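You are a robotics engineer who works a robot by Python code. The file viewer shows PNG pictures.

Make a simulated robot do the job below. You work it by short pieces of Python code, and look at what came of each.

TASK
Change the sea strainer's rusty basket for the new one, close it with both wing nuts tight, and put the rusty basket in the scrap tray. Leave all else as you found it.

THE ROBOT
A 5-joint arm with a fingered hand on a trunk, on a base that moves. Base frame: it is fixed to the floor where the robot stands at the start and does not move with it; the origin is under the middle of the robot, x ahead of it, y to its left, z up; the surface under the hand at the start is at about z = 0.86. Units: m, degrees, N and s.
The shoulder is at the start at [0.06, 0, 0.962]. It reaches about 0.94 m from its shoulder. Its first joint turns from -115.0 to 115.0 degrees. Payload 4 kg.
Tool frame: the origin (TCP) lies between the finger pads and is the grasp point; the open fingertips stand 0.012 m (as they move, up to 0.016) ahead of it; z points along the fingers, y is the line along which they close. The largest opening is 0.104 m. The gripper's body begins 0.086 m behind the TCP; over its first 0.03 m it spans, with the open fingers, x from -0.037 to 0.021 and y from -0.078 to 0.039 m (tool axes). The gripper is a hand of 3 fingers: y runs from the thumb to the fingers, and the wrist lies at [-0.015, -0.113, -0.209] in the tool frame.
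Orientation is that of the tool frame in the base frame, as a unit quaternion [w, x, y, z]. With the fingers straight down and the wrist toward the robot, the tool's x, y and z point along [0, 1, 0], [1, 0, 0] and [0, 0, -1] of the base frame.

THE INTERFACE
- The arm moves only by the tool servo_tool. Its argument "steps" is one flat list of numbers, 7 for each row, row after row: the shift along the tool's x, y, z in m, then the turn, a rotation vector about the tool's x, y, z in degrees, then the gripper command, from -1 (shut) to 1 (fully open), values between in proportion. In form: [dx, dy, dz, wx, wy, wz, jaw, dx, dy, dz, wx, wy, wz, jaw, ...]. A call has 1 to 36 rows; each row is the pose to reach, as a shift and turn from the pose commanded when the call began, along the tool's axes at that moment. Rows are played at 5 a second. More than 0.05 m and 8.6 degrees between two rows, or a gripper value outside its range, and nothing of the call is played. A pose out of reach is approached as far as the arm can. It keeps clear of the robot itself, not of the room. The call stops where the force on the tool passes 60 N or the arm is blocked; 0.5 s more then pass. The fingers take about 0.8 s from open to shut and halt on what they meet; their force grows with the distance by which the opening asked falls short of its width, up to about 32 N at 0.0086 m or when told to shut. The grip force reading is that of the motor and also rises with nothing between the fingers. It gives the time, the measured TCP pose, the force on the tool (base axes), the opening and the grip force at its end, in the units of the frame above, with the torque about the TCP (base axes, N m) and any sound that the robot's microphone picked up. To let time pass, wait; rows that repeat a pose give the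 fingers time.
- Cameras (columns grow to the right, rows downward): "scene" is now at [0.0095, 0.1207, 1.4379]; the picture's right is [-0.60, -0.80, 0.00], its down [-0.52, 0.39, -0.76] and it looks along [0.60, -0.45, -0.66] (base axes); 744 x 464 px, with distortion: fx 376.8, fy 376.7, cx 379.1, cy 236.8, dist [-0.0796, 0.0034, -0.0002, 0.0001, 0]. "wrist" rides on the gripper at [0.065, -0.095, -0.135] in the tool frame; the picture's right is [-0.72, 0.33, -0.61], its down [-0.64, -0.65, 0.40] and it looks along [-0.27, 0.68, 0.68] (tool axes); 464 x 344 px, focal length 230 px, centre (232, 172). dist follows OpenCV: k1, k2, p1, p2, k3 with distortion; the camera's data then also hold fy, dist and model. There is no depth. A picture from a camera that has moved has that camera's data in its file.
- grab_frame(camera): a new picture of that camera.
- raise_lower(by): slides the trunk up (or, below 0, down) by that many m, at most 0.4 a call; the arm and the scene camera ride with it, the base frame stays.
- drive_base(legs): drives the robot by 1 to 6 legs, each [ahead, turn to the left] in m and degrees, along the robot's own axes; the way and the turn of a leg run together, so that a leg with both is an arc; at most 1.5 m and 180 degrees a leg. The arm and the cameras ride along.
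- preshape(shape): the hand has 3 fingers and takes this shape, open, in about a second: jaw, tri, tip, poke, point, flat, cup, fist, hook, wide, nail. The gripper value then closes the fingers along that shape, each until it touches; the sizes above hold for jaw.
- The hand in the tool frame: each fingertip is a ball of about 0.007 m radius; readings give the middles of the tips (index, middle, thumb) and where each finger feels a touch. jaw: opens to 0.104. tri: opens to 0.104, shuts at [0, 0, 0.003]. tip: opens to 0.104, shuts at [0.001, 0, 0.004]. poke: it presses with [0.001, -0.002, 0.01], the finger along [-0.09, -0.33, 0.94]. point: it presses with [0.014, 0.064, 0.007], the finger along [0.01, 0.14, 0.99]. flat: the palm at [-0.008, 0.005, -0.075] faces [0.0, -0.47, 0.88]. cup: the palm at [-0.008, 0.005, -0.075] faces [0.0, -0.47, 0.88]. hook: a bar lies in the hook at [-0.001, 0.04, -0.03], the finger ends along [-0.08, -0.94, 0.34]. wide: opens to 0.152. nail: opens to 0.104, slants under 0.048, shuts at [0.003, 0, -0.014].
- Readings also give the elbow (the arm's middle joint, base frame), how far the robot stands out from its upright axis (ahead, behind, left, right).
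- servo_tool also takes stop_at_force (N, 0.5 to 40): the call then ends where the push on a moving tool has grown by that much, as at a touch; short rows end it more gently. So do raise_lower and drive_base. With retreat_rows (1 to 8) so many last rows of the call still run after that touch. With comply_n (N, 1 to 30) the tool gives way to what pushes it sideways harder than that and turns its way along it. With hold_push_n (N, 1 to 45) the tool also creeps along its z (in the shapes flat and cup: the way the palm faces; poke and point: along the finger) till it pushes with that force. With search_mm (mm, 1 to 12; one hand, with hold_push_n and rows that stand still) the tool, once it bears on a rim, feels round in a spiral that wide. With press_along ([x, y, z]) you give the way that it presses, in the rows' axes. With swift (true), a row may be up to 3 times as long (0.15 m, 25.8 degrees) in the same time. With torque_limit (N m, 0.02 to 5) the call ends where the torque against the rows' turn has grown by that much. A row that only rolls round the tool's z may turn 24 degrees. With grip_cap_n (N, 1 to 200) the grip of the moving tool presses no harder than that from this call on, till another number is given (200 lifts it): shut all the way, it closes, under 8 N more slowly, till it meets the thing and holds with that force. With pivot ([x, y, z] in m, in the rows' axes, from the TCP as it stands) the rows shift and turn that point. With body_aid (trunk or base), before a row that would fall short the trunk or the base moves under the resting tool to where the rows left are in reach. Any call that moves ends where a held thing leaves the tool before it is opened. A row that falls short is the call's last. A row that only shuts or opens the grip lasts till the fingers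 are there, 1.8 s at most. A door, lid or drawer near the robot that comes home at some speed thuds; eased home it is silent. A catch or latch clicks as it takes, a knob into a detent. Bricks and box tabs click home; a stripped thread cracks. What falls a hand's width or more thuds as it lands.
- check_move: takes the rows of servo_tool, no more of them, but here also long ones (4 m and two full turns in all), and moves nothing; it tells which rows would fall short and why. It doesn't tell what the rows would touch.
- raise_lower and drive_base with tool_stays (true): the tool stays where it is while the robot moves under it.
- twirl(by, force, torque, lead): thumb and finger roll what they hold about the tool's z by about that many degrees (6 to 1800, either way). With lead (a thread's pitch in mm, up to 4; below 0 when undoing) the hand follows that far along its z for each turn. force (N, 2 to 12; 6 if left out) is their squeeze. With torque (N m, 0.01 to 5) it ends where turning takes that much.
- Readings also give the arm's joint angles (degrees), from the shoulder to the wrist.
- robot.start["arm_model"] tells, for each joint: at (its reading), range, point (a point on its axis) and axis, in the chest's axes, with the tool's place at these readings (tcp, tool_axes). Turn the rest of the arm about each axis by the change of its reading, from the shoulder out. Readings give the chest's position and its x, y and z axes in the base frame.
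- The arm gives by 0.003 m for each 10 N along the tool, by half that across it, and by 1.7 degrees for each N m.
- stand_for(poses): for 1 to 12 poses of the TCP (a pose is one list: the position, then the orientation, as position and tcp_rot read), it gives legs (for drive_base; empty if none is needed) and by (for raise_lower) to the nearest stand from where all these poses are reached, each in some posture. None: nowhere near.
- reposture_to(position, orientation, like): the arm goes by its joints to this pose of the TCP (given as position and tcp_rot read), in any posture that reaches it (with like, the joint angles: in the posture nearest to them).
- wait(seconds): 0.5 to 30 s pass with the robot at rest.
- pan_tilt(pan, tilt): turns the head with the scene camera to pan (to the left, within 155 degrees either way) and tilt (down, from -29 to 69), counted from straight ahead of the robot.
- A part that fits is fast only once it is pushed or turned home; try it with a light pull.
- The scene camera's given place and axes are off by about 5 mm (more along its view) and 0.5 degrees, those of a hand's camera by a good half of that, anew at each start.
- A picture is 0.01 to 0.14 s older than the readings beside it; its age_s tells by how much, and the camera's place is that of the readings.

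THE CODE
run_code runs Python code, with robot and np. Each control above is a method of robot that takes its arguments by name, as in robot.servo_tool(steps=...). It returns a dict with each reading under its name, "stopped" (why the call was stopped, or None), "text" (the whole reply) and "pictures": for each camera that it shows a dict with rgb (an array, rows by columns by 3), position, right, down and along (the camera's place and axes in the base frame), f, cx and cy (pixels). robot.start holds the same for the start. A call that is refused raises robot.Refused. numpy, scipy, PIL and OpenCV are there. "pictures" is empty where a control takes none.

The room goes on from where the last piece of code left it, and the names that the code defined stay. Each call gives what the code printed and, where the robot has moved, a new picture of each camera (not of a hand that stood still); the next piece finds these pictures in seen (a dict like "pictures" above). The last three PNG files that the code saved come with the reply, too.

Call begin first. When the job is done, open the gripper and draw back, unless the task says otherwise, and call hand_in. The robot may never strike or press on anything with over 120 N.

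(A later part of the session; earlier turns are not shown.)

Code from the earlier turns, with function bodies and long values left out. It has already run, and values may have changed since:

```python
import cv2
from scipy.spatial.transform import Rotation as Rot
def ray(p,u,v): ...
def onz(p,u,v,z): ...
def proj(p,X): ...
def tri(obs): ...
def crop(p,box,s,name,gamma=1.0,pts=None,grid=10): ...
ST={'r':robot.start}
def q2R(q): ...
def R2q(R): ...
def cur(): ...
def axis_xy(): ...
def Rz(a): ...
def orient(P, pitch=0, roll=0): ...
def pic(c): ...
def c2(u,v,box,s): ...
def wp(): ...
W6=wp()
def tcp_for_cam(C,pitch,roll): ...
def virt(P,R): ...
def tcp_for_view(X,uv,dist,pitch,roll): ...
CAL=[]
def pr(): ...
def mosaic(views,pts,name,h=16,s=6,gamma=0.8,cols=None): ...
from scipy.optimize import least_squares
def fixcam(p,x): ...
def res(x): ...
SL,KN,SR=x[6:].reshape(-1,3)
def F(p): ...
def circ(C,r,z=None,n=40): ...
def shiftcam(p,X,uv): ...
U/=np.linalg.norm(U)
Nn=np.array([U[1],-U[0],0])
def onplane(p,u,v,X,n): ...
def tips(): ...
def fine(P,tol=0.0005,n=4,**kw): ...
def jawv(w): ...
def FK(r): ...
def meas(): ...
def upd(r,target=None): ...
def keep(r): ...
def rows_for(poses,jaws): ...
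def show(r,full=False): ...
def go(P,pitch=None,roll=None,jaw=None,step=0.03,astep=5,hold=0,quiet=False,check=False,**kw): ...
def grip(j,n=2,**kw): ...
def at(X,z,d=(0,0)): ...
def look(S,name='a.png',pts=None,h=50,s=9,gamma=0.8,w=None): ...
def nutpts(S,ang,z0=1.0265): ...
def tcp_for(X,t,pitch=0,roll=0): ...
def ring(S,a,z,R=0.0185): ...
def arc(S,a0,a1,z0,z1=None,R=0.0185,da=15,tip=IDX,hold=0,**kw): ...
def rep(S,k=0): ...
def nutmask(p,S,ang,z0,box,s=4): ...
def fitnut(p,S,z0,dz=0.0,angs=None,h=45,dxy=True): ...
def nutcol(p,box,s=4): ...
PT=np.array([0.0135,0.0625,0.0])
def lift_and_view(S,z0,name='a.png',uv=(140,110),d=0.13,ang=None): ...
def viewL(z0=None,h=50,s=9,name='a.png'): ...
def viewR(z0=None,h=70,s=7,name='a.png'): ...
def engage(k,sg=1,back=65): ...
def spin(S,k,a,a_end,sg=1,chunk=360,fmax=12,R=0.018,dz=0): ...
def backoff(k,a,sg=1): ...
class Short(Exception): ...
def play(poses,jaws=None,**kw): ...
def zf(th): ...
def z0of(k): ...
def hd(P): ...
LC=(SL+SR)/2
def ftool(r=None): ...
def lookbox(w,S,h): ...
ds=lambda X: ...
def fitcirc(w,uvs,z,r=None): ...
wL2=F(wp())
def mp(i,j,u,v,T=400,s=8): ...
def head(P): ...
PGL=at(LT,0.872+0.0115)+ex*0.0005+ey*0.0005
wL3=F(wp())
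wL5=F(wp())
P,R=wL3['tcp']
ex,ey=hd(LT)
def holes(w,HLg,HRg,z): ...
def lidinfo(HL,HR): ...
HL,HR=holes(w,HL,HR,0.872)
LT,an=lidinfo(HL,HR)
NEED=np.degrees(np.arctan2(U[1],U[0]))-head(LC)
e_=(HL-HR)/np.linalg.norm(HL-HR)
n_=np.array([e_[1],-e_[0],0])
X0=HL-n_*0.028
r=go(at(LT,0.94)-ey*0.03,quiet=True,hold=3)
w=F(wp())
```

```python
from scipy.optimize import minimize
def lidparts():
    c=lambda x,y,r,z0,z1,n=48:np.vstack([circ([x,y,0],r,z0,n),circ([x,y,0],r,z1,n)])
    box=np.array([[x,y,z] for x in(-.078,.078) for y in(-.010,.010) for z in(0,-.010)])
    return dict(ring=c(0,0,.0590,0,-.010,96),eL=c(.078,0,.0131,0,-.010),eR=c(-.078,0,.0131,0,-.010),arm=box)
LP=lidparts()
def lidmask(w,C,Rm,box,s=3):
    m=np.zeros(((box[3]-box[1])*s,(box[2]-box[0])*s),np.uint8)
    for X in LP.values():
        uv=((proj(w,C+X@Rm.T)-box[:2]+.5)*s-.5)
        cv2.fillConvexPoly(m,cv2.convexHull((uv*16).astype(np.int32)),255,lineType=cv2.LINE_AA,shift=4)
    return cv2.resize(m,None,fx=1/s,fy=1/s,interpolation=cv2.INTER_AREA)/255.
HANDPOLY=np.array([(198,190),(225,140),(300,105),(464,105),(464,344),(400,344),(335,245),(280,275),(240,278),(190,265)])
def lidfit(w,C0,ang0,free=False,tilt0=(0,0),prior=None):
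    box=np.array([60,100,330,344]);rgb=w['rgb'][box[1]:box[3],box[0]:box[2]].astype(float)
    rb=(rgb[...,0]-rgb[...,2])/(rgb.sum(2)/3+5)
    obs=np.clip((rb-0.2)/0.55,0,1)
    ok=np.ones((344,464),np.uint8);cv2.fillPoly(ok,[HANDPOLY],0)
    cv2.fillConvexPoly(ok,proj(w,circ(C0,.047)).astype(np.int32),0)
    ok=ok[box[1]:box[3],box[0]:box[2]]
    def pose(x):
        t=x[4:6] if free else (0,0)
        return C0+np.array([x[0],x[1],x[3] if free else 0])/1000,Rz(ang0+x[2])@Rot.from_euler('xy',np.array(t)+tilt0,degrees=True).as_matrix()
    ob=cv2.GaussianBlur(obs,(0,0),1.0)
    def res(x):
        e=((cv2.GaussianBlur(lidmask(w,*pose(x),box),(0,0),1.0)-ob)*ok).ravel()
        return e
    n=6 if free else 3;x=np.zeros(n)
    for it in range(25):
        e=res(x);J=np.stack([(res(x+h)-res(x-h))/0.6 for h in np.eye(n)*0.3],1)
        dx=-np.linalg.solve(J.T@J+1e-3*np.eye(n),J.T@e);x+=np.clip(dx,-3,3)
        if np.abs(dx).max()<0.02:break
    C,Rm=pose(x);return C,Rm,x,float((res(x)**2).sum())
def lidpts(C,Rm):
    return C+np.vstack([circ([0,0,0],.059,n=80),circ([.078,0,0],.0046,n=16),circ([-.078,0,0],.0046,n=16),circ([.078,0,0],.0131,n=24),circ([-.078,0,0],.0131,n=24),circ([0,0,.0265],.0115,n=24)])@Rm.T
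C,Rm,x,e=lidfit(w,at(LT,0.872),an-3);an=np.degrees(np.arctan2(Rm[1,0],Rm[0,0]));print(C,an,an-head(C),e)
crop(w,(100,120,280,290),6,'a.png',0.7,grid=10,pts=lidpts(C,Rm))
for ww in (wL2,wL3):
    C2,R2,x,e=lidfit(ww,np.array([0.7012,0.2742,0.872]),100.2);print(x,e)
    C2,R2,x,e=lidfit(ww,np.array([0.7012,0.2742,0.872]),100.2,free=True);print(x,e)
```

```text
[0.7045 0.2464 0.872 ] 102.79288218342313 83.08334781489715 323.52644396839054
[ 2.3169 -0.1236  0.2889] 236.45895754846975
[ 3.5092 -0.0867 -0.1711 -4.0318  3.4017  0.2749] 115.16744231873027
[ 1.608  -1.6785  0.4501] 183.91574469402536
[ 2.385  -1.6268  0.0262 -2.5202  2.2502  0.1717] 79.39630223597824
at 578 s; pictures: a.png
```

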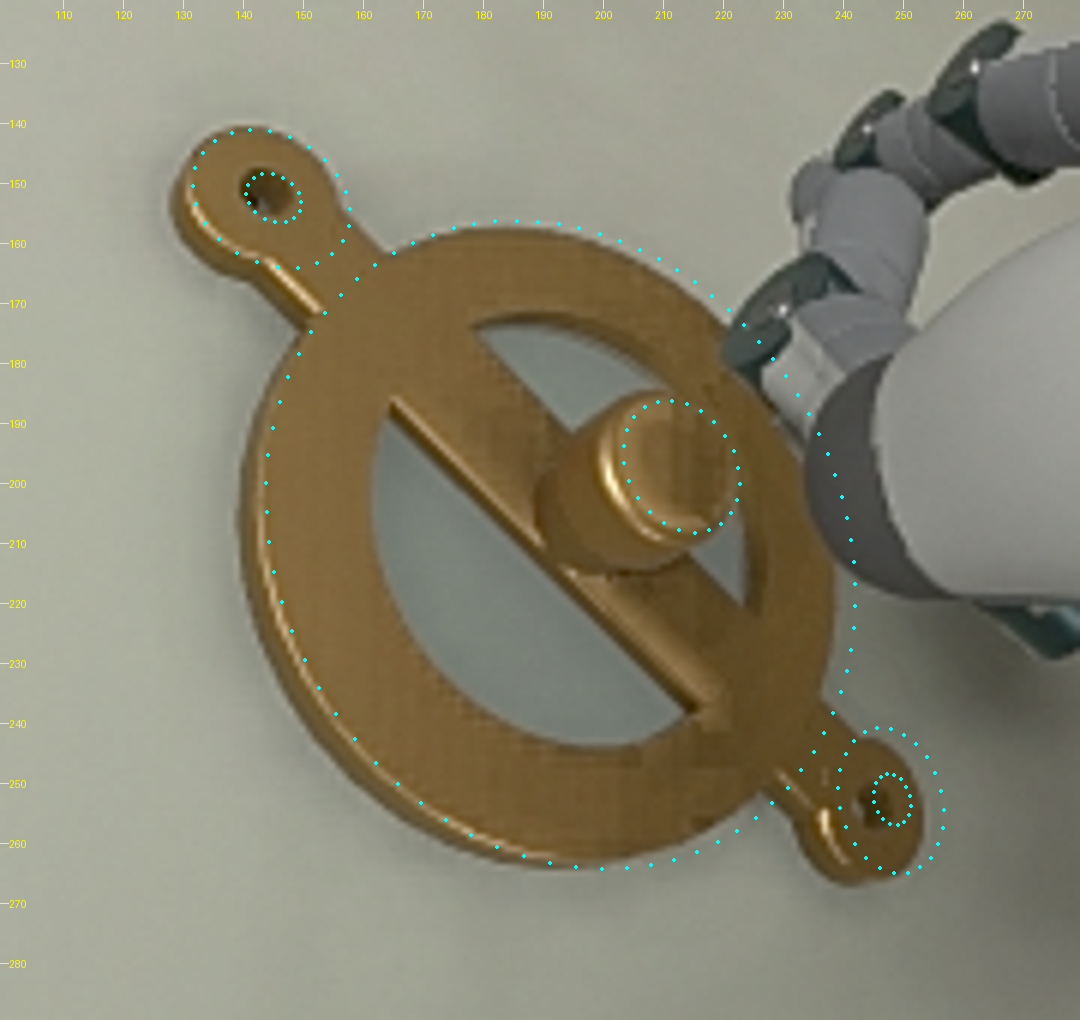

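```python
HL=onz(w,*c2(267,191,(100,120),6),0.872);HR=onz(w,*c2(875,808,(100,120),6),0.872);LT,an=lidinfo(HL,HR)
def lidparts(R=.059,T=.010,re=.0131,aw=.010):
    c=lambda x,y,r,z0,z1,n=48:np.vstack([circ([x,y,0],r,z0,n),circ([x,y,0],r,z1,n)])
    box=np.array([[x,y,z] for x in(-.078,.078) for y in(-aw,aw) for z in(0,-T)])
    return dict(ring=c(0,0,R,0,-T,96),eL=c(.078,0,re,0,-T),eR=c(-.078,0,re,0,-T),arm=box)
for R_,T_,re_ in [(.058,.010,.013),(.058,.008,.013),(.0575,.009,.0128),(.057,.008,.0125),(.058,.009,.0125)]:
    LP=lidparts(R_,T_,re_)
    print(R_,T_,re_,*[ (lambda o:(o[2].round(1),round(o[3])))(lidfit(ww,np.array([0.7012,0.2742,0.872]),100.2,free=True)) for ww in (wL2,wL3)])
```

```text
lid [0.702  0.2481 0.872 ] span 0.155 ang 101.3 rel 81.4
0.058 0.01 0.013 (array([ 2.1, -0.1,  0.1, -2.2,  1.5, -0.2]), 101) (array([ 1.1, -1.7,  0.2, -1.1,  0.9, -0.2]), 60)
0.058 0.008 0.013 (array([ 1.7, -0. ,  0. , -2.4,  0.6, -0.1]), 79) (array([ 0.6, -1.6,  0.2, -1.4, -0. , -0.1]), 27)
0.0575 0.009 0.0128 (array([ 1.2, -0. ,  0.2, -1.2,  0.2, -0.4]), 87) (array([ 0.1, -1.6,  0.3, -0.4, -0.2, -0.3]), 40)
0.057 0.008 0.0125 (array([ 0.2,  0.1,  0.3, -0. , -0.9, -0.5]), 82) (array([-0.9, -1.6,  0.3,  0.3, -1.2, -0.3]), 34)
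0.058 0.009 0.0125 (array([ 1.7,  0.1, -0. , -1.8,  1.4, -0. ]), 86) (array([ 0.6, -1.5,  0.1, -0.9,  0.8, -0. ]), 41)
at 578 s; pictures: none, as the robot has not moved
```

```python
LP=lidparts(.0577,.008,.013)
HANDPOLY=np.array([(215,185),(225,140),(300,105),(464,105),(464,344),(400,344),(335,245),(280,235),(232,222)])
C,Rm,x,e=lidfit(w,at(LT,0.871),an);print(C,an+x[2],an+x[2]-head(C),e)
def nudge(HL,HR,dist):
    e_=(HL-HR)/np.linalg.norm(HL-HR);n_=np.array([e_[1],-e_[0],0])
    X0=HL-n_*0.027
    r=go(tcp_for(at(X0,0.92),PT),quiet=True)
    r=go(tcp_for(at(X0,0.885),PT),quiet=True,step=0.012)
    r=go(tcp_for(at(X0,0.8715),PT),step=0.003,stop_at_force=2.5,hold=1,quiet=True)
    r=go(tcp_for(at(HL+n_*(dist-0.0185),0.8712),PT),quiet=True,step=0.0015,hold=2,stop_at_force=10);print(((tips()[0]-HL)@n_).round(4),r['ft_force'],r.get('touch'))
    r=go(ST['cmd'][0]-n_*0.005,quiet=True);r=go(at(ST['cmd'][0],0.94),quiet=True,step=0.012)
    r=go(at((HL+HR)/2,0.94)-ey*0.02,quiet=True,hold=3);return F(wp())
w=nudge(HL,HR,0.006)
C,Rm,x,e=lidfit(w,at(LT,0.871),an-3);an=an-3+x[2];print(C,an,an-head(C),e)
crop(w,(100,120,280,290),6,'a.png',0.7,grid=10,pts=lidpts(C,Rm))
```

```text
[0.7028 0.2478 0.871 ] 101.51616367480312 81.65292488619463 291.7499006143809
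-0.0122 [-0.3, -0.1, 1.1] [[0.0098, 0.0704, 0.0024], None, None]
[0.7064 0.2488 0.871 ] 97.74733164587329 77.89720463686629 23.557891503625687
at 588 s; pictures: scene, wrist, a.png
```

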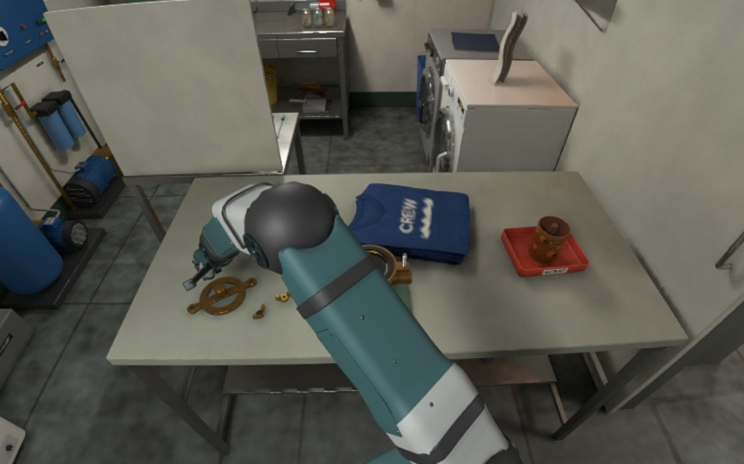

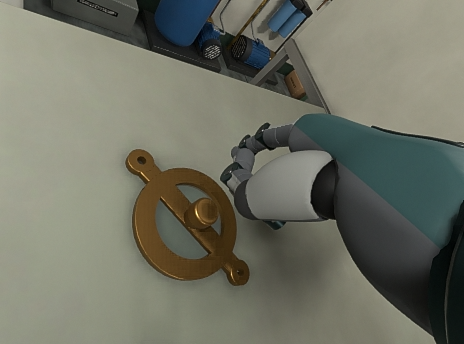

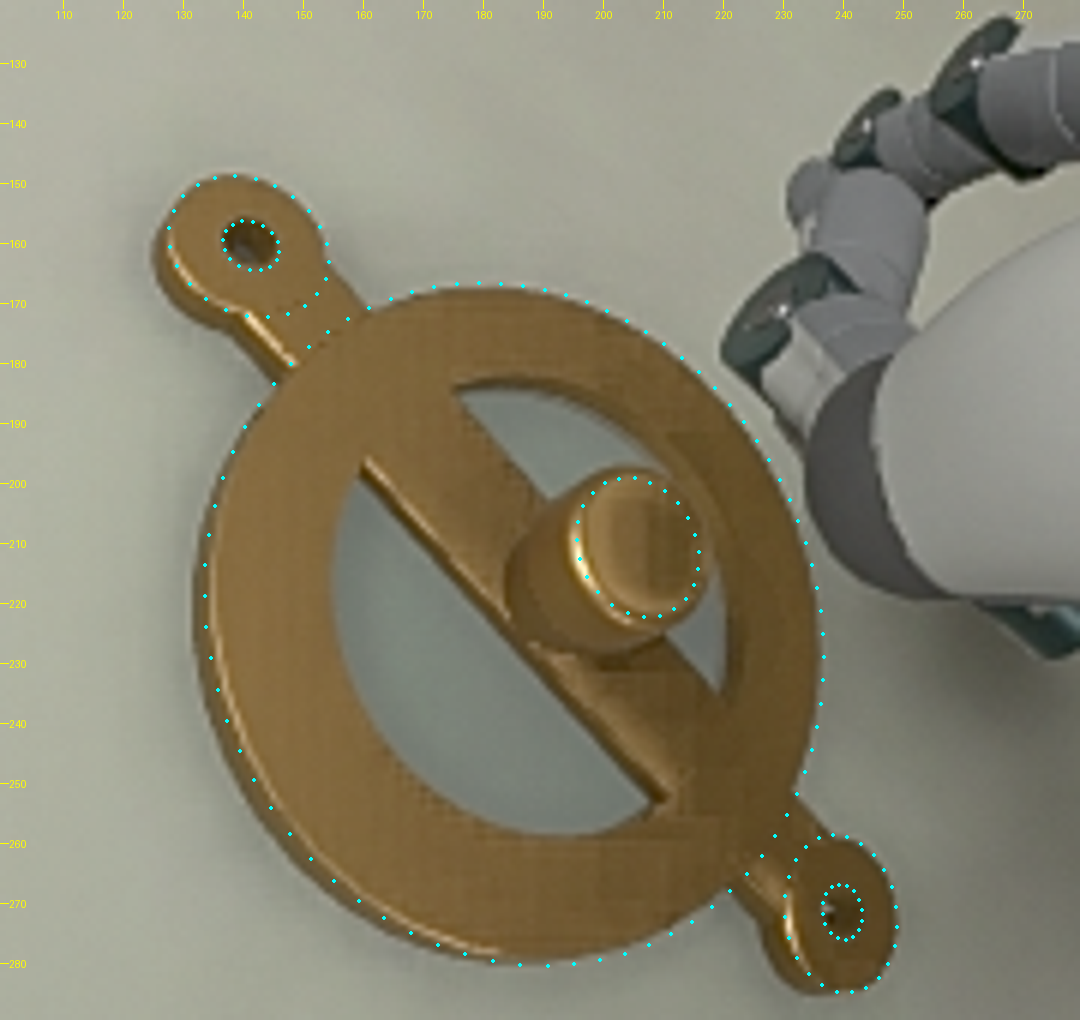

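```python
LT=C.copy();ex,ey=hd(LT)
r=go(at(LT,0.96),quiet=True)
r=keep(robot.preshape(shape='tri'));ST['jaw']=1.
HANDPOLY=np.array([(190,245),(205,215),(210,185),(225,140),(300,105),(464,105),(464,344),(400,344),(335,245),(285,272),(240,280),(195,272)])
def lid_in_tool(w,free=False,C0=None,ang=None):
    P,R=w['tcp'];y=R[:,1];h=np.degrees(np.arctan2(y[1],y[0]))
    C0=P+R@np.array([0,0,0.011]) if C0 is None else C0
    C,Rm,x,e=lidfit(w,C0,h+78 if ang is None else ang,free=free)
    an=np.degrees(np.arctan2(Rm[1,0],Rm[0,0]));n=R.T@Rm[:,2]
    print('lid in tool (mm)',(R.T@(C-P)*1000).round(1),'knob',(R.T@(C+Rm[:,2]*0.012-P)*1000).round(1),'rel',(an-h).round(1),'tilt about ear axis/left up',x[4:].round(1),'err',round(e))
    return C,Rm
r=go(at(LT,0.92),jaw=jawv(0.042),quiet=True,hold=2,step=0.01)
r=go(at(LT,0.871+0.0105),step=0.004,hold=2,stop_at_force=3)
for i in range(3):
    w=F(wp());C,Rm=lid_in_tool(w,C0=LT)
    P,R=w['tcp'];d=C-P-R@np.array([0,-0.0003,0]);d[2]=0
    if np.linalg.norm(d)<0.0005:break
    r=go(ST['cmd'][0]+d,hold=2,quiet=True)
C,Rm=lid_in_tool(w,free=True)
crop(w,(120,120,310,330),5,'a.png',0.7,grid=10,pts=np.vstack([lidpts(C,Rm),tips()]))
```

```text
stopped: None clock=594.0 position=[0.7057, 0.2478, 0.8815] ft_force=[-1.1, -0.4, -0.5] torque=[-0.01, -0.01, 0.02] grip_width=0.0415 gripper_force=0.0
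    {'mean force': [-0.52, 0.17, -0.34]}
lid in tool (mm) [-0.2  1.6 10.5] knob [-0.2  1.6 -1.5] rel 78.0 tilt about ear axis/left up [] err 35
lid in tool (mm) [ 2.7 -0.5 10.2] knob [ 2.7 -0.5 -1.8] rel 78.1 tilt about ear axis/left up [] err 29
lid in tool (mm) [-0.6 -1.5 10.4] knob [-0.5 -1.4 -1.6] rel 78.1 tilt about ear axis/left up [] err 53
lid in tool (mm) [-1.  -1.1 11.6] knob [-0.9 -1.1 -0.4] rel 78.1 tilt about ear axis/left up [-0.4 -0.2] err 30
at 596 s; pictures: scene, wrist, a.png
```

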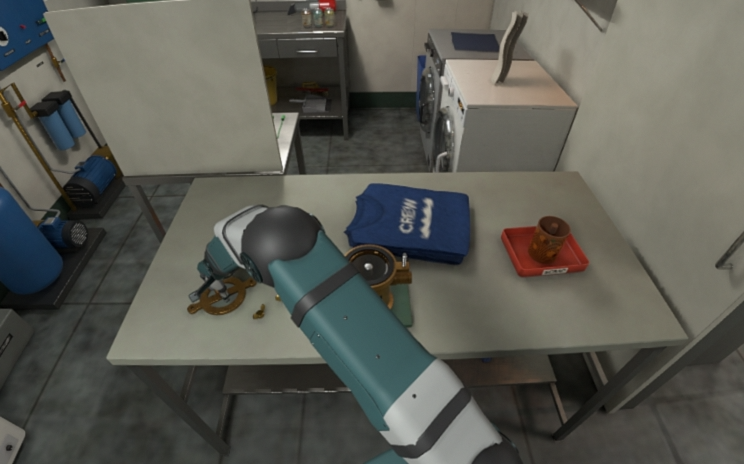

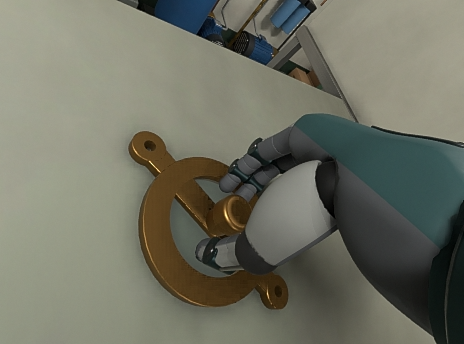

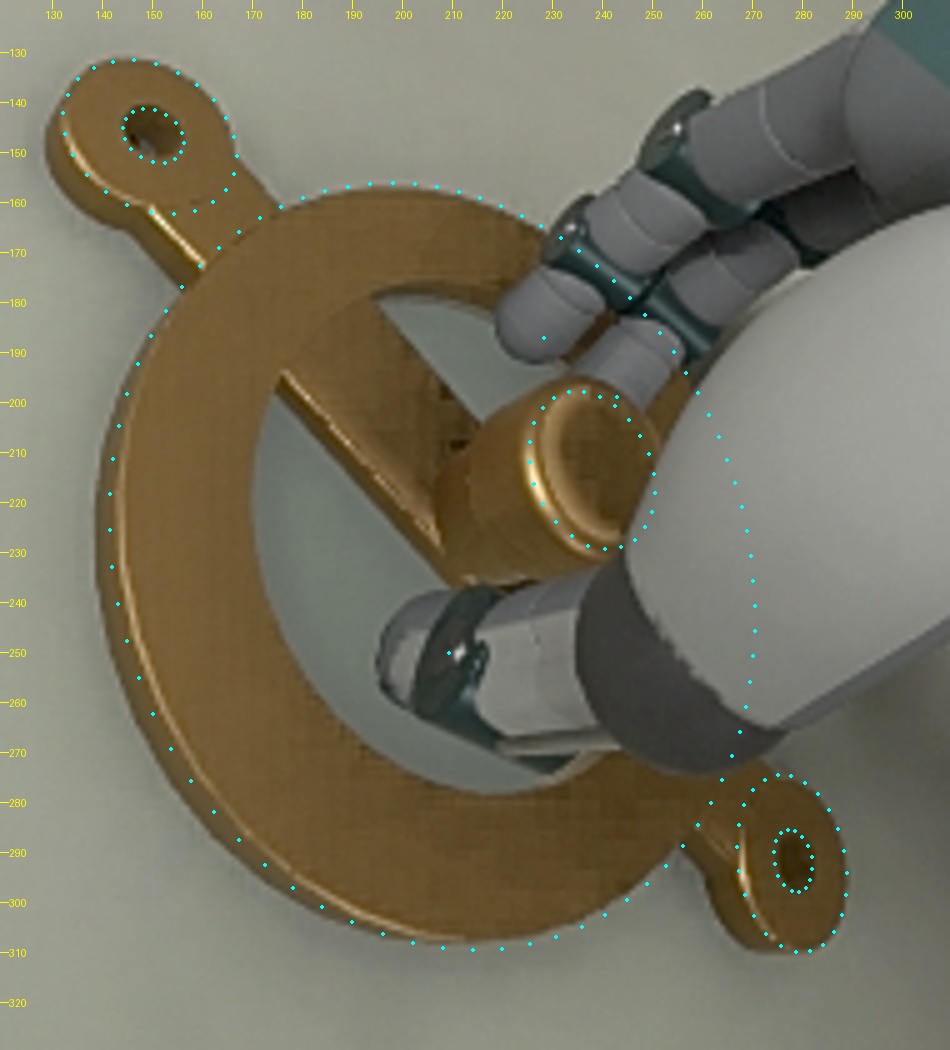

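```python
w=F(wp());C,Rm=lid_in_tool(w,C0=LT)
r=grip(-1,n=6,grip_cap_n=8); print(r['fingertips'])
w=F(wp());lid_in_tool(w,free=True)
for k in range(3):
    r=grip(-1,n=5,grip_cap_n=14); print(r['fingertips'])
    w=F(wp());C,Rm=lid_in_tool(w,free=True)
crop(w,(120,120,310,330),5,'a.png',0.7,grid=10,pts=np.vstack([lidpts(C,Rm),tips()]))
```

```text
lid in tool (mm) [-2.4 -2.  11.4] knob [-2.4 -1.9 -0.6] rel 77.9 tilt about ear axis/left up [] err 38
stopped: None clock=598.7 position=[0.7061, 0.2501, 0.8803] ft_force=[0.1, -0.2, 0.0] torque=[0.03, -0.04, 0.05] grip_width=0.0167 gripper_force=5.2
    {'mean force': [0.28, 0.18, -0.01], 'touch': [[0.0078, 0.0099, 0.0052], [-0.0073, 0.0099, 0.0023], [0.0002, -0.0149, -0.0021]]}
[[0.0097, 0.0126, 0.0033], [-0.0092, 0.0128, 0.0038], [-0.0001, -0.0195, 0.0025]]
lid in tool (mm) [-2.4 -0.7  9.9] knob [-2.4 -0.7 -2.1] rel 78.1 tilt about ear axis/left up [-0.3 -0.2] err 32
stopped: None clock=599.8 position=[0.7061, 0.2502, 0.8802] ft_force=[0.4, 0.9, -0.4] torque=[0.04, -0.04, 0.04] grip_width=0.0151 gripper_force=9.9
    {'mean force': [0.17, -0.04, -0.07], 'touch': [[0.0069, 0.0095, 0.0026], [-0.007, 0.0075, 0.0054], [-0.0002, -0.0147, -0.0012]]}
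[[0.0088, 0.0113, 0.0043], [-0.0092, 0.0128, 0.0038], [0.0, -0.0184, 0.0028]]
lid in tool (mm) [-2.5 -0.8  9.7] knob [-2.5 -0.8 -2.3] rel 78.1 tilt about ear axis/left up [-0.4 -0.2] err 30
stopped: None clock=600.9 position=[0.7061, 0.2502, 0.8802] ft_force=[0.9, 0.6, -0.3] torque=[0.05, -0.06, 0.02] grip_width=0.0151 gripper_force=9.5
    {'mean force': [0.44, 0.33, 0.01], 'touch': [[0.0064, 0.0086, 0.0035], [-0.0072, 0.0074, 0.0038], [-0.0004, -0.0148, -0.0016]]}
[[0.0088, 0.0113, 0.0043], [-0.0092, 0.0128, 0.0038], [0.0, -0.0184, 0.0028]]
lid in tool (mm) [-2.6 -0.7  9.7] knob [-2.6 -0.8 -2.3] rel 78.1 tilt about ear axis/left up [-0.4 -0.2] err 31
stopped: None clock=602.0 position=[0.7061, 0.2502, 0.8802] ft_force=[0.2, 1.1, 0.1] torque=[0.03, -0.06, 0.0] grip_width=0.0151 gripper_force=10.1
    {'mean force': [0.37, 0.42, 0.0], 'touch': [[0.007, 0.0093, 0.0029], [-0.0065, 0.0083, 0.0038], [0.0002, -0.0154, -0.0022]]}
[[0.0088, 0.0113, 0.0043], [-0.0092, 0.0128, 0.0038], [0.0, -0.0184, 0.0028]]
lid in tool (mm) [-2.6 -0.8  9.7] knob [-2.6 -0.8 -2.3] rel 78.1 tilt about ear axis/left up [-0.4 -0.2] err 31
at 602 s; pictures: scene, wrist, a.png
```

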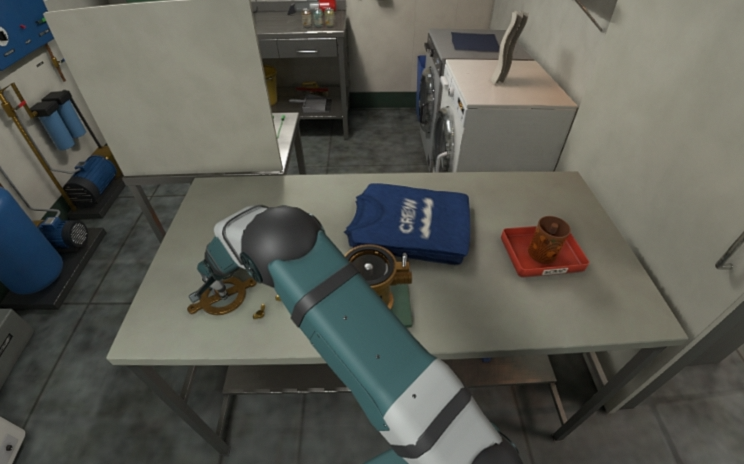

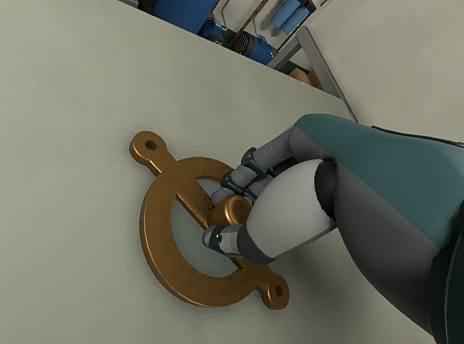

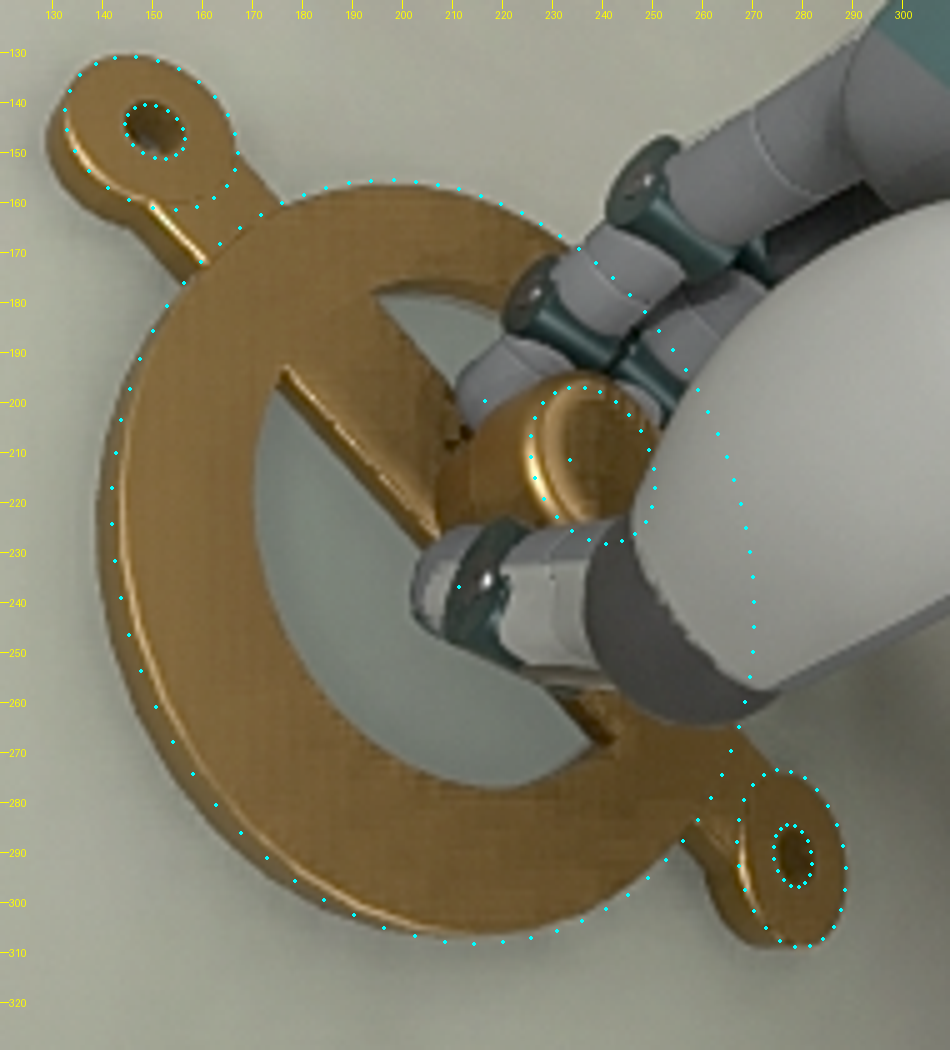

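```python
allw=[W6]+CAL
Ms=[];Ts=[]
for p in allw:
    P,R=p['tcp'];Ms.append(R.T@np.array([p['right'],p['down'],p['along']]).T);Ts.append(R.T@(p['position']-P))
CR=Rot.from_matrix(Ms).mean().as_matrix();print(np.mean(Ts,0),np.std(Ts,0));CT=np.array([0.065,-0.095,-0.135])
def wq():
    p=pic('wrist');P,R=ST['cmd'];P=P.copy();q=virt(P,R);q['rgb']=p['rgb'];q['tcp']=(P,R);q['raw']=p;return F(q)
w=wq();lid_in_tool(w,free=True)
for k in range(5):
    r=go(ST['cmd'][0]+[0,0,0.002],step=0.0007,hold=3);print(r['fingertips'])
    w=wq();C,Rm=lid_in_tool(w,free=True)
    if r['stopped']:break
crop(w,(120,120,310,330),5,'a.png',0.7,grid=10,pts=np.vstack([lidpts(C,Rm)]))
```

```text
[ 0.0654 -0.0952 -0.1351] [0.0011 0.001  0.0011]
lid in tool (mm) [-2.2 -1.6 11.4] knob [-2.2 -1.6 -0.6] rel 78.0 tilt about ear axis/left up [-0.2 -0.1] err 31
stopped: None clock=603.3 position=[0.7064, 0.2504, 0.8808] ft_force=[0.1, -0.1, -3.8] torque=[0.02, -0.05, -0.03] grip_width=0.0158 gripper_force=13.4
    {'mean force': [-0.41, -0.16, -3.62], 'touch': [[0.0062, 0.0091, -0.0001], [-0.0065, 0.0084, 0.0034], [-0.001, -0.0153, -0.0037]]}
[[0.0092, 0.011, 0.0026], [-0.0092, 0.0128, 0.0038], [0.0, -0.0184, 0.0028]]
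lid in tool (mm) [-2.  -1.5 11.4] knob [-2.1 -1.4 -0.6] rel 77.5 tilt about ear axis/left up [ 0.4 -0.2] err 31
stopped: None clock=604.6 position=[0.7067, 0.2508, 0.8828] ft_force=[-0.1, 0.3, -5.1] torque=[0.0, -0.06, 0.01] grip_width=0.0153 gripper_force=14.1
    {'mean force': [0.04, 0.14, -4.86], 'touch': [[0.0058, 0.0087, -0.0007], [-0.0067, 0.0093, 0.0026], [0.0003, -0.0144, -0.0025]]}
[[0.0077, 0.0115, 0.0033], [-0.0092, 0.0128, 0.0038], [0.0, -0.0184, 0.0028]]
lid in tool (mm) [-2.1 -1.6 11.6] knob [-2.2 -1.4 -0.4] rel 76.8 tilt about ear axis/left up [ 1.1 -0.4] err 31
stopped: None clock=605.9 position=[0.7074, 0.249, 0.8847] ft_force=[-0.6, -0.2, -6.5] torque=[-0.01, 0.02, 0.03] grip_width=0.0154 gripper_force=14.6
    {'mean force': [0.03, 0.11, -6.54], 'touch': [[0.0057, 0.0092, 0.0002], [-0.0071, 0.0094, 0.0027], [0.0001, -0.014, -0.0027]]}
[[0.0077, 0.0115, 0.0033], [-0.0092, 0.0128, 0.0038], [-0.0004, -0.017, 0.0028]]
lid in tool (mm) [-1.9 -1.7 11.7] knob [-2.2 -1.3 -0.3] rel 76.7 tilt about ear axis/left up [ 2.1 -1. ] err 33
stopped: None clock=607.2 position=[0.7061, 0.2503, 0.887] ft_force=[-0.2, -0.3, -6.5] torque=[0.0, -0.02, 0.02] grip_width=0.0152 gripper_force=15.1
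    {'mean force': [-0.14, 0.25, -6.51], 'touch': [[0.0057, 0.0103, -0.001], [-0.007, 0.0084, 0.0029], [0.0002, -0.0143, -0.002]]}
[[0.0086, 0.0116, 0.0039], [-0.0092, 0.0128, 0.0038], [-0.0004, -0.017, 0.0028]]
lid in tool (mm) [-1.9 -1.6 11.7] knob [-2.2 -1.2 -0.3] rel 76.7 tilt about ear axis/left up [ 2.3 -1.1] err 32
stopped: None clock=608.5 position=[0.7073, 0.2499, 0.8891] ft_force=[1.3, 0.0, -7.3] torque=[0.02, 0.01, 0.01] grip_width=0.0145 gripper_force=14.2
    {'mean force': [-0.25, -0.26, -6.33], 'touch': [[0.0058, 0.01, -0.0009], [-0.0077, 0.0088, 0.0028], [-0.0006, -0.0132, -0.0016]]}
[[0.009, 0.0107, 0.0043], [-0.0099, 0.0131, 0.0043], [-0.0004, -0.017, 0.0028]]
lid in tool (mm) [-2.3 -1.3 11.9] knob [-2.7 -0.8 -0.1] rel 75.7 tilt about ear axis/left up [ 2.8 -1.3] err 35
at 609 s; pictures: scene, wrist, a.png
```

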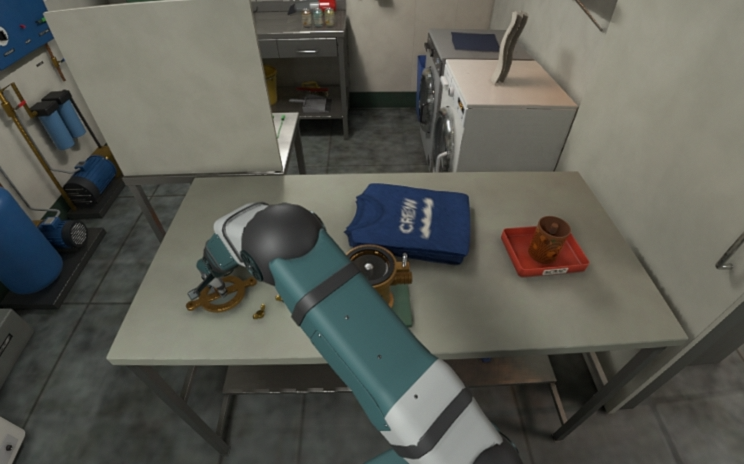

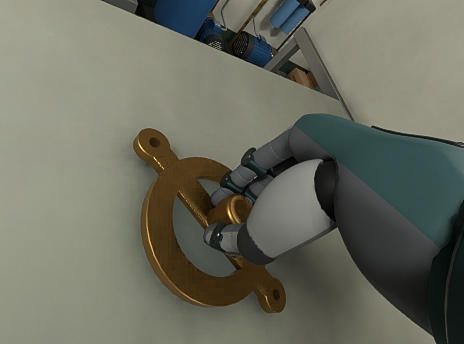

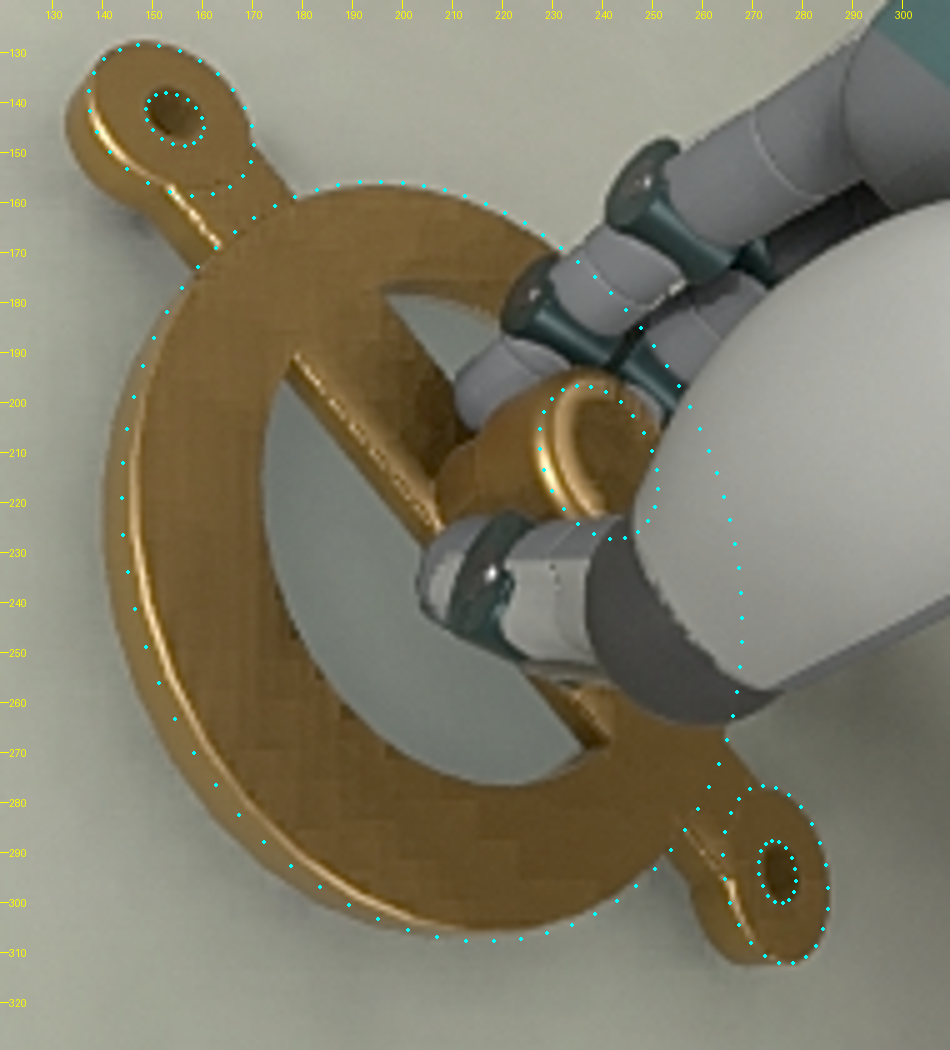

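```python
for k in range(3):
    r=keep(robot.wait(seconds=3));print(r['fingertips'],r['gripper_force'],r['stopped']);w=wq();lid_in_tool(w,free=True)
P0=ST['cmd'][0].copy()
for d in (ex*0.04,-ey*0.02,ex*0.0+[0,0,0.004]):
    r=go(P0+d,step=0.012,hold=3,quiet=True);print(r['fingertips'],r['gripper_force']);w=wq();C,Rm=lid_in_tool(w,free=True)
    if r['stopped']:break
```

```text
[[0.009, 0.0107, 0.0043], [-0.0099, 0.0131, 0.0043], [-0.0004, -0.017, 0.0028]] 13.8 None
lid in tool (mm) [-2.2 -1.4 11.9] knob [-2.6 -0.9 -0.1] rel 75.9 tilt about ear axis/left up [ 2.8 -1.3] err 33
[[0.009, 0.0107, 0.0043], [-0.0099, 0.0131, 0.0043], [-0.0004, -0.017, 0.0028]] 14.1 None
lid in tool (mm) [-2.2 -1.4 11.9] knob [-2.6 -0.9 -0.1] rel 75.9 tilt about ear axis/left up [ 2.9 -1.3] err 34
[[0.009, 0.0107, 0.0043], [-0.009, 0.012, 0.0034], [0.0001, -0.0184, 0.0026]] 14.1 None
lid in tool (mm) [-2.  -1.9 11.9] knob [-2.4 -1.6 -0.1] rel 76.3 tilt about ear axis/left up [ 2.  -1.2] err 33
[[0.009, 0.0107, 0.0043], [-0.009, 0.012, 0.0034], [0.0001, -0.0184, 0.0026]] 14.2
lid in tool (mm) [-2.  -1.9 11.9] knob [-2.3 -1.6 -0.1] rel 76.1 tilt about ear axis/left up [ 2.  -1.2] err 78
[[0.009, 0.0107, 0.0043], [-0.009, 0.012, 0.0034], [0.0001, -0.0184, 0.0026]] 13.4
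lid in tool (mm) [-2.  -2.  11.9] knob [-2.4 -1.6 -0.1] rel 75.9 tilt about ear axis/left up [ 2.1 -1.2] err 33
[[0.009, 0.0107, 0.0043], [-0.009, 0.012, 0.0034], [0.0001, -0.0184, 0.0026]] 13.7
lid in tool (mm) [-2.  -2.  11.9] knob [-2.3 -1.6 -0.1] rel 75.9 tilt about ear axis/left up [ 2.1 -1.2] err 35
at 622 s; pictures: scene, wrist
```

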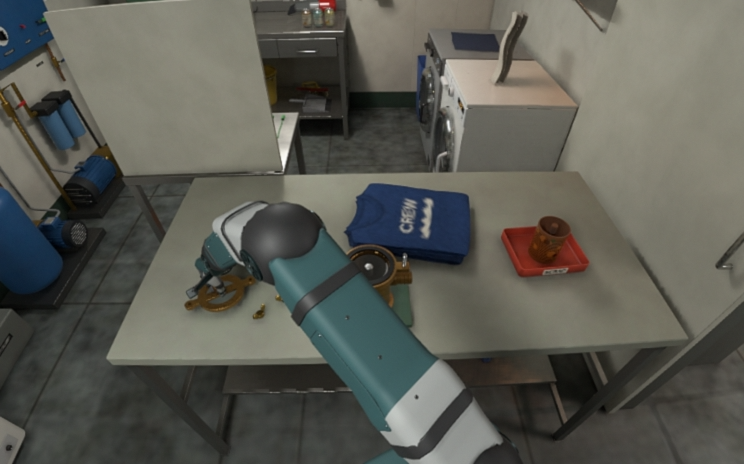

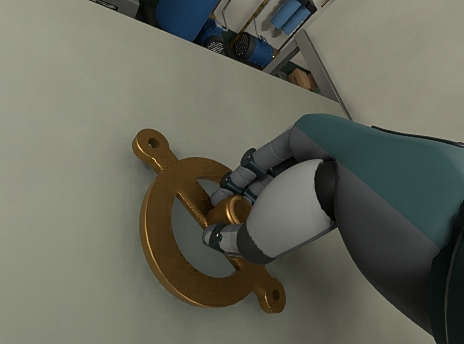

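```python
def inhand(w,C,Rm):
    P,R=w['tcp'];return R.T@(C-P),R.T@Rm
Ct,Rt=inhand(w,C,Rm)
UA=np.degrees(np.arctan2(U[1],U[0]))
def solve_lid(Ct,Rt,Ctar,yaw=UA):
    def f(x):
        R=orient(x[:3],x[3],x[4]);M=R@Rt
        return np.r_[(x[:3]+R@Ct-Ctar)*1000,10*(np.degrees(np.arctan2(M[1,0],M[0,0]))-yaw),np.degrees(M[2,1]),0.1*np.degrees(M[2,0])]
    s=least_squares(f,[*Ctar,0,0],x_scale=[.001]*3+[1,1]);x=s.x
    print('P',x[:3],'pitch,roll',x[3:].round(2),'left-up tilt',(s.fun[5]*10).round(1));return x[:3],x[3],x[4]
Pt,pt,ro=solve_lid(Ct,Rt,at(LC,1.075))
r=go(at(ST['cmd'][0],0.95),step=0.006,quiet=True)
r=go([0.66,0.20,1.04],step=0.008,quiet=True)
r=go([0.61,0.13,1.095],step=0.008,pitch=pt,roll=ro,hold=3,quiet=True);print(r['fingertips'],r['gripper_force'])
w=wq();C,Rm=lid_in_tool(w,free=True);Ct,Rt=inhand(w,C,Rm)
crop(w,(120,120,310,330),5,'a.png',0.7,grid=10,pts=np.vstack([lidpts(C,Rm)]))
```

```text
P [ 0.5241 -0.078   1.0869] pitch,roll [ 1.78 -2.31] left-up tilt 0.2
[[0.0085, 0.0123, 0.0043], [-0.0073, 0.0129, 0.0039], [0.0013, -0.0172, 0.0032]] 14.3
lid in tool (mm) [-1.7 -2.1 11.8] knob [-2.4 -1.5 -0.1] rel 73.7 tilt about ear axis/left up [ 1.6 -1.2] err 335
at 631 s; pictures: scene, wrist, a.png
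```

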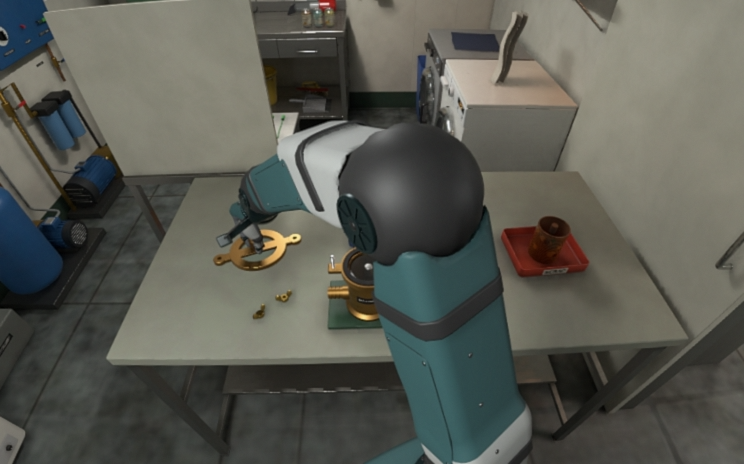

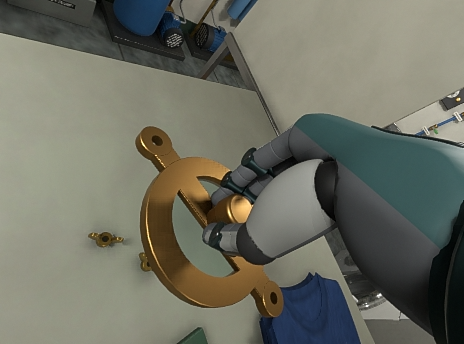

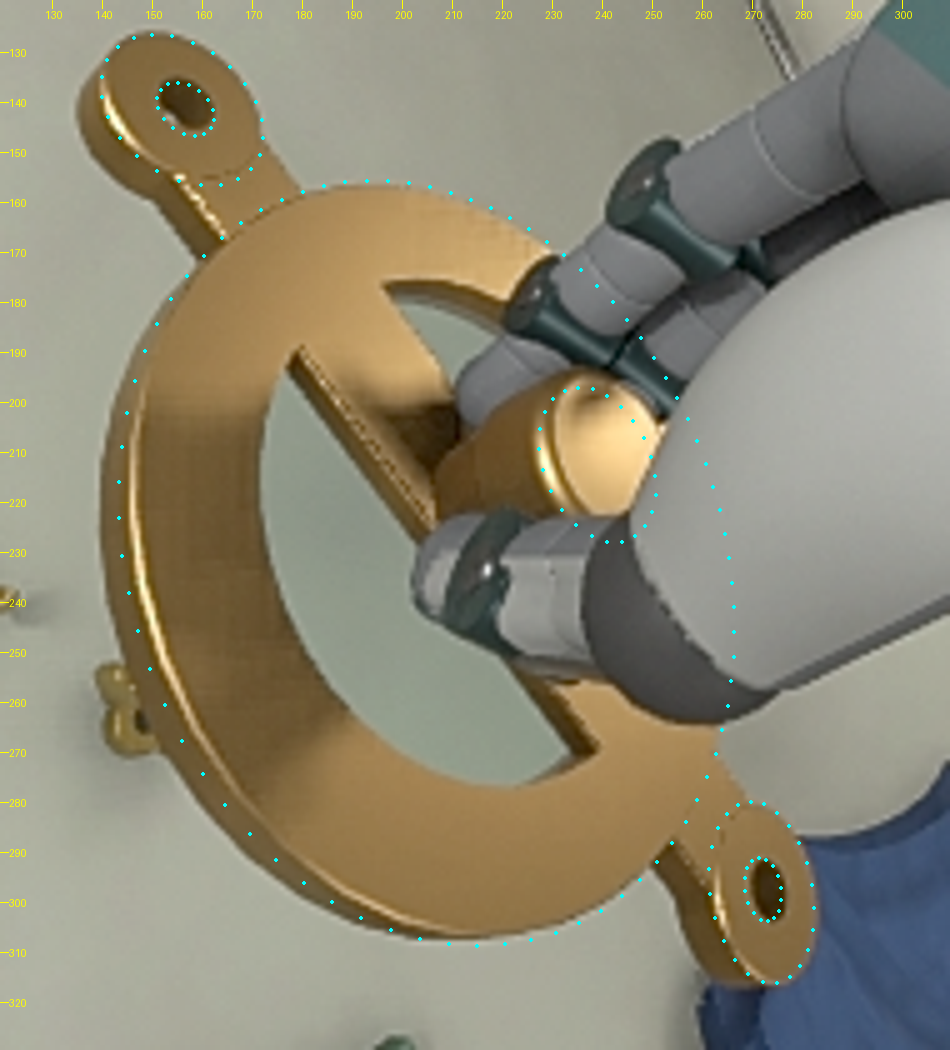

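```python
Pt,pt,ro=solve_lid(Ct,Rt,at(LC,1.080))
r=go([0.595,0.09,1.095],step=0.005,pitch=pt,roll=ro,hold=3,quiet=True);print(r['fingertips'],r['gripper_force'])
w=wq();C,Rm=lid_in_tool(w,free=True);Ct,Rt=inhand(w,C,Rm)
Pt,pt,ro=solve_lid(Ct,Rt,at(LC,1.080))
r=go(Pt,step=0.007,pitch=pt,roll=ro,hold=3,quiet=True);print(r['fingertips'],r['gripper_force'])
w=wq();P,R=w['tcp']
crop(w,(100,115,310,330),5,'a.png',0.7,grid=10,pts=np.vstack([lidpts(P+R@Ct,R@Rt),circ(SL,.003,n=12),circ(SR,.003,n=12)]))
```

```text
P [ 0.524  -0.0778  1.0918] pitch,roll [ 3.09 -4.81] left-up tilt -0.0
[[0.0085, 0.0123, 0.0043], [-0.01, 0.0122, 0.0028], [-0.0004, -0.0176, 0.0028]] 14.0
lid in tool (mm) [-1.9 -2.1 11.7] knob [-2.7 -1.3 -0.3] rel 75.1 tilt about ear axis/left up [ 1.1 -0.5] err 1008
P [ 0.5238 -0.0779  1.0917] pitch,roll [ 4.41 -3.06] left-up tilt 1.9
[[0.0085, 0.0123, 0.0043], [-0.01, 0.0122, 0.0028], [0.0009, -0.0173, 0.0035]] 14.2
at 640 s; pictures: scene, wrist, a.png
```

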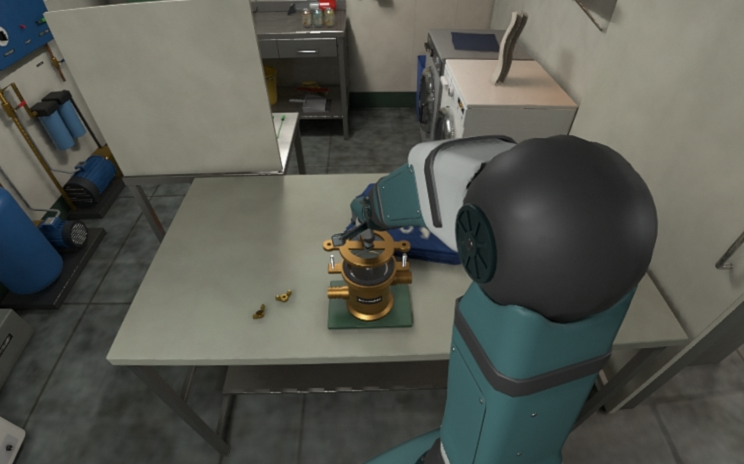

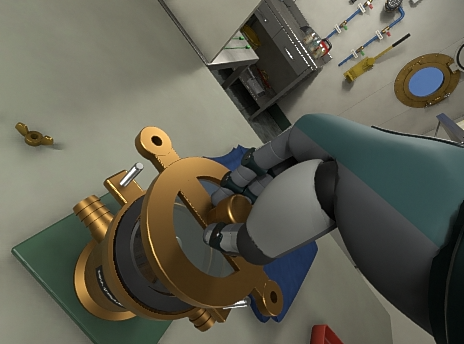

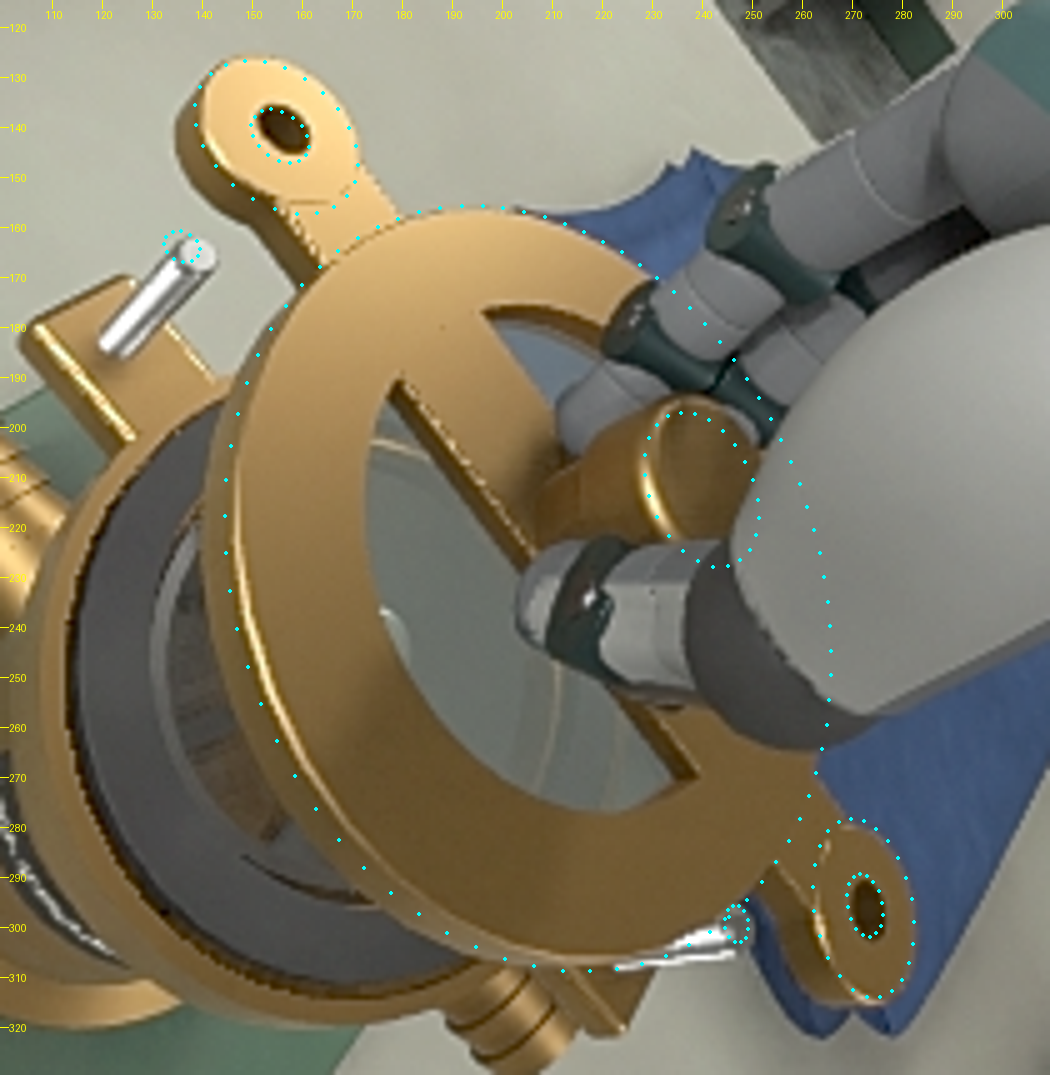

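```python
def align(w,hl,hr,sl,sr,zoff=0):
    P,R=w['tcp'];Cw=P+R@Ct;Rw=R@Rt
    zl=(Cw+Rw[:,0]*.078)[2]+zoff;zr=(Cw-Rw[:,0]*.078)[2]+zoff
    a=onz(w,*hl,zl);b=onz(w,*hr,zr);c=onz(w,*sl,1.0465);d=onz(w,*sr,1.0465)
    print('holes',a,b,np.linalg.norm((a-b)[:2]).round(4),'studs',c,d,np.linalg.norm(c-d).round(4))
    eL=(c-a)[:2];eR=(d-b)[:2]
    yaw=np.degrees(np.arctan2(*(c-d)[1::-1])-np.arctan2(*(a-b)[1::-1]))
    print('move needed L (U,N) mm',(np.array([eL@U[:2],eL@Nn[:2]])*1000).round(1),'R',(np.array([eR@U[:2],eR@Nn[:2]])*1000).round(1),'yaw',yaw.round(2))
    return np.r_[(eL+eR)/2,0],yaw
bx=(100,115)
d,yaw=align(w,c2(284,129,bx,5),c2(867,910,bx,5),c2(197,254,bx,5),c2(738,925,bx,5))
print(ST['r']['position'],ST['cmd'][0],pr(),ST['pitch'],ST['roll'])
w2=F(w['raw']);w2['tcp']=cur()
align(w2,c2(284,129,bx,5),c2(867,910,bx,5),c2(197,254,bx,5),c2(738,925,bx,5))
```

```text
holes [ 0.5549 -0.0084  1.0826] [ 0.4905 -0.152   1.0774] 0.1574 studs [ 0.5533 -0.011   1.0465] [ 0.491  -0.1522  1.0465] 0.1543
move needed L (U,N) mm [-3.  -0.4] R [0.1 0.6] yaw 0.35
[0.5232, -0.0761, 1.0923] [ 0.5238 -0.0779  1.0917] (4.400000000000006, -3.0) 4.4113173953958285 -3.060863764814042
holes [ 0.5551 -0.0065  1.0834] [ 0.4913 -0.151   1.0778] 0.158 studs [ 0.5541 -0.0091  1.0465] [ 0.492  -0.1514  1.0465] 0.1552
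move needed L (U,N) mm [-2.9  0.1] R [-0.1  0.8] yaw 0.25
at 640 s; pictures: none, as the robot has not moved
```

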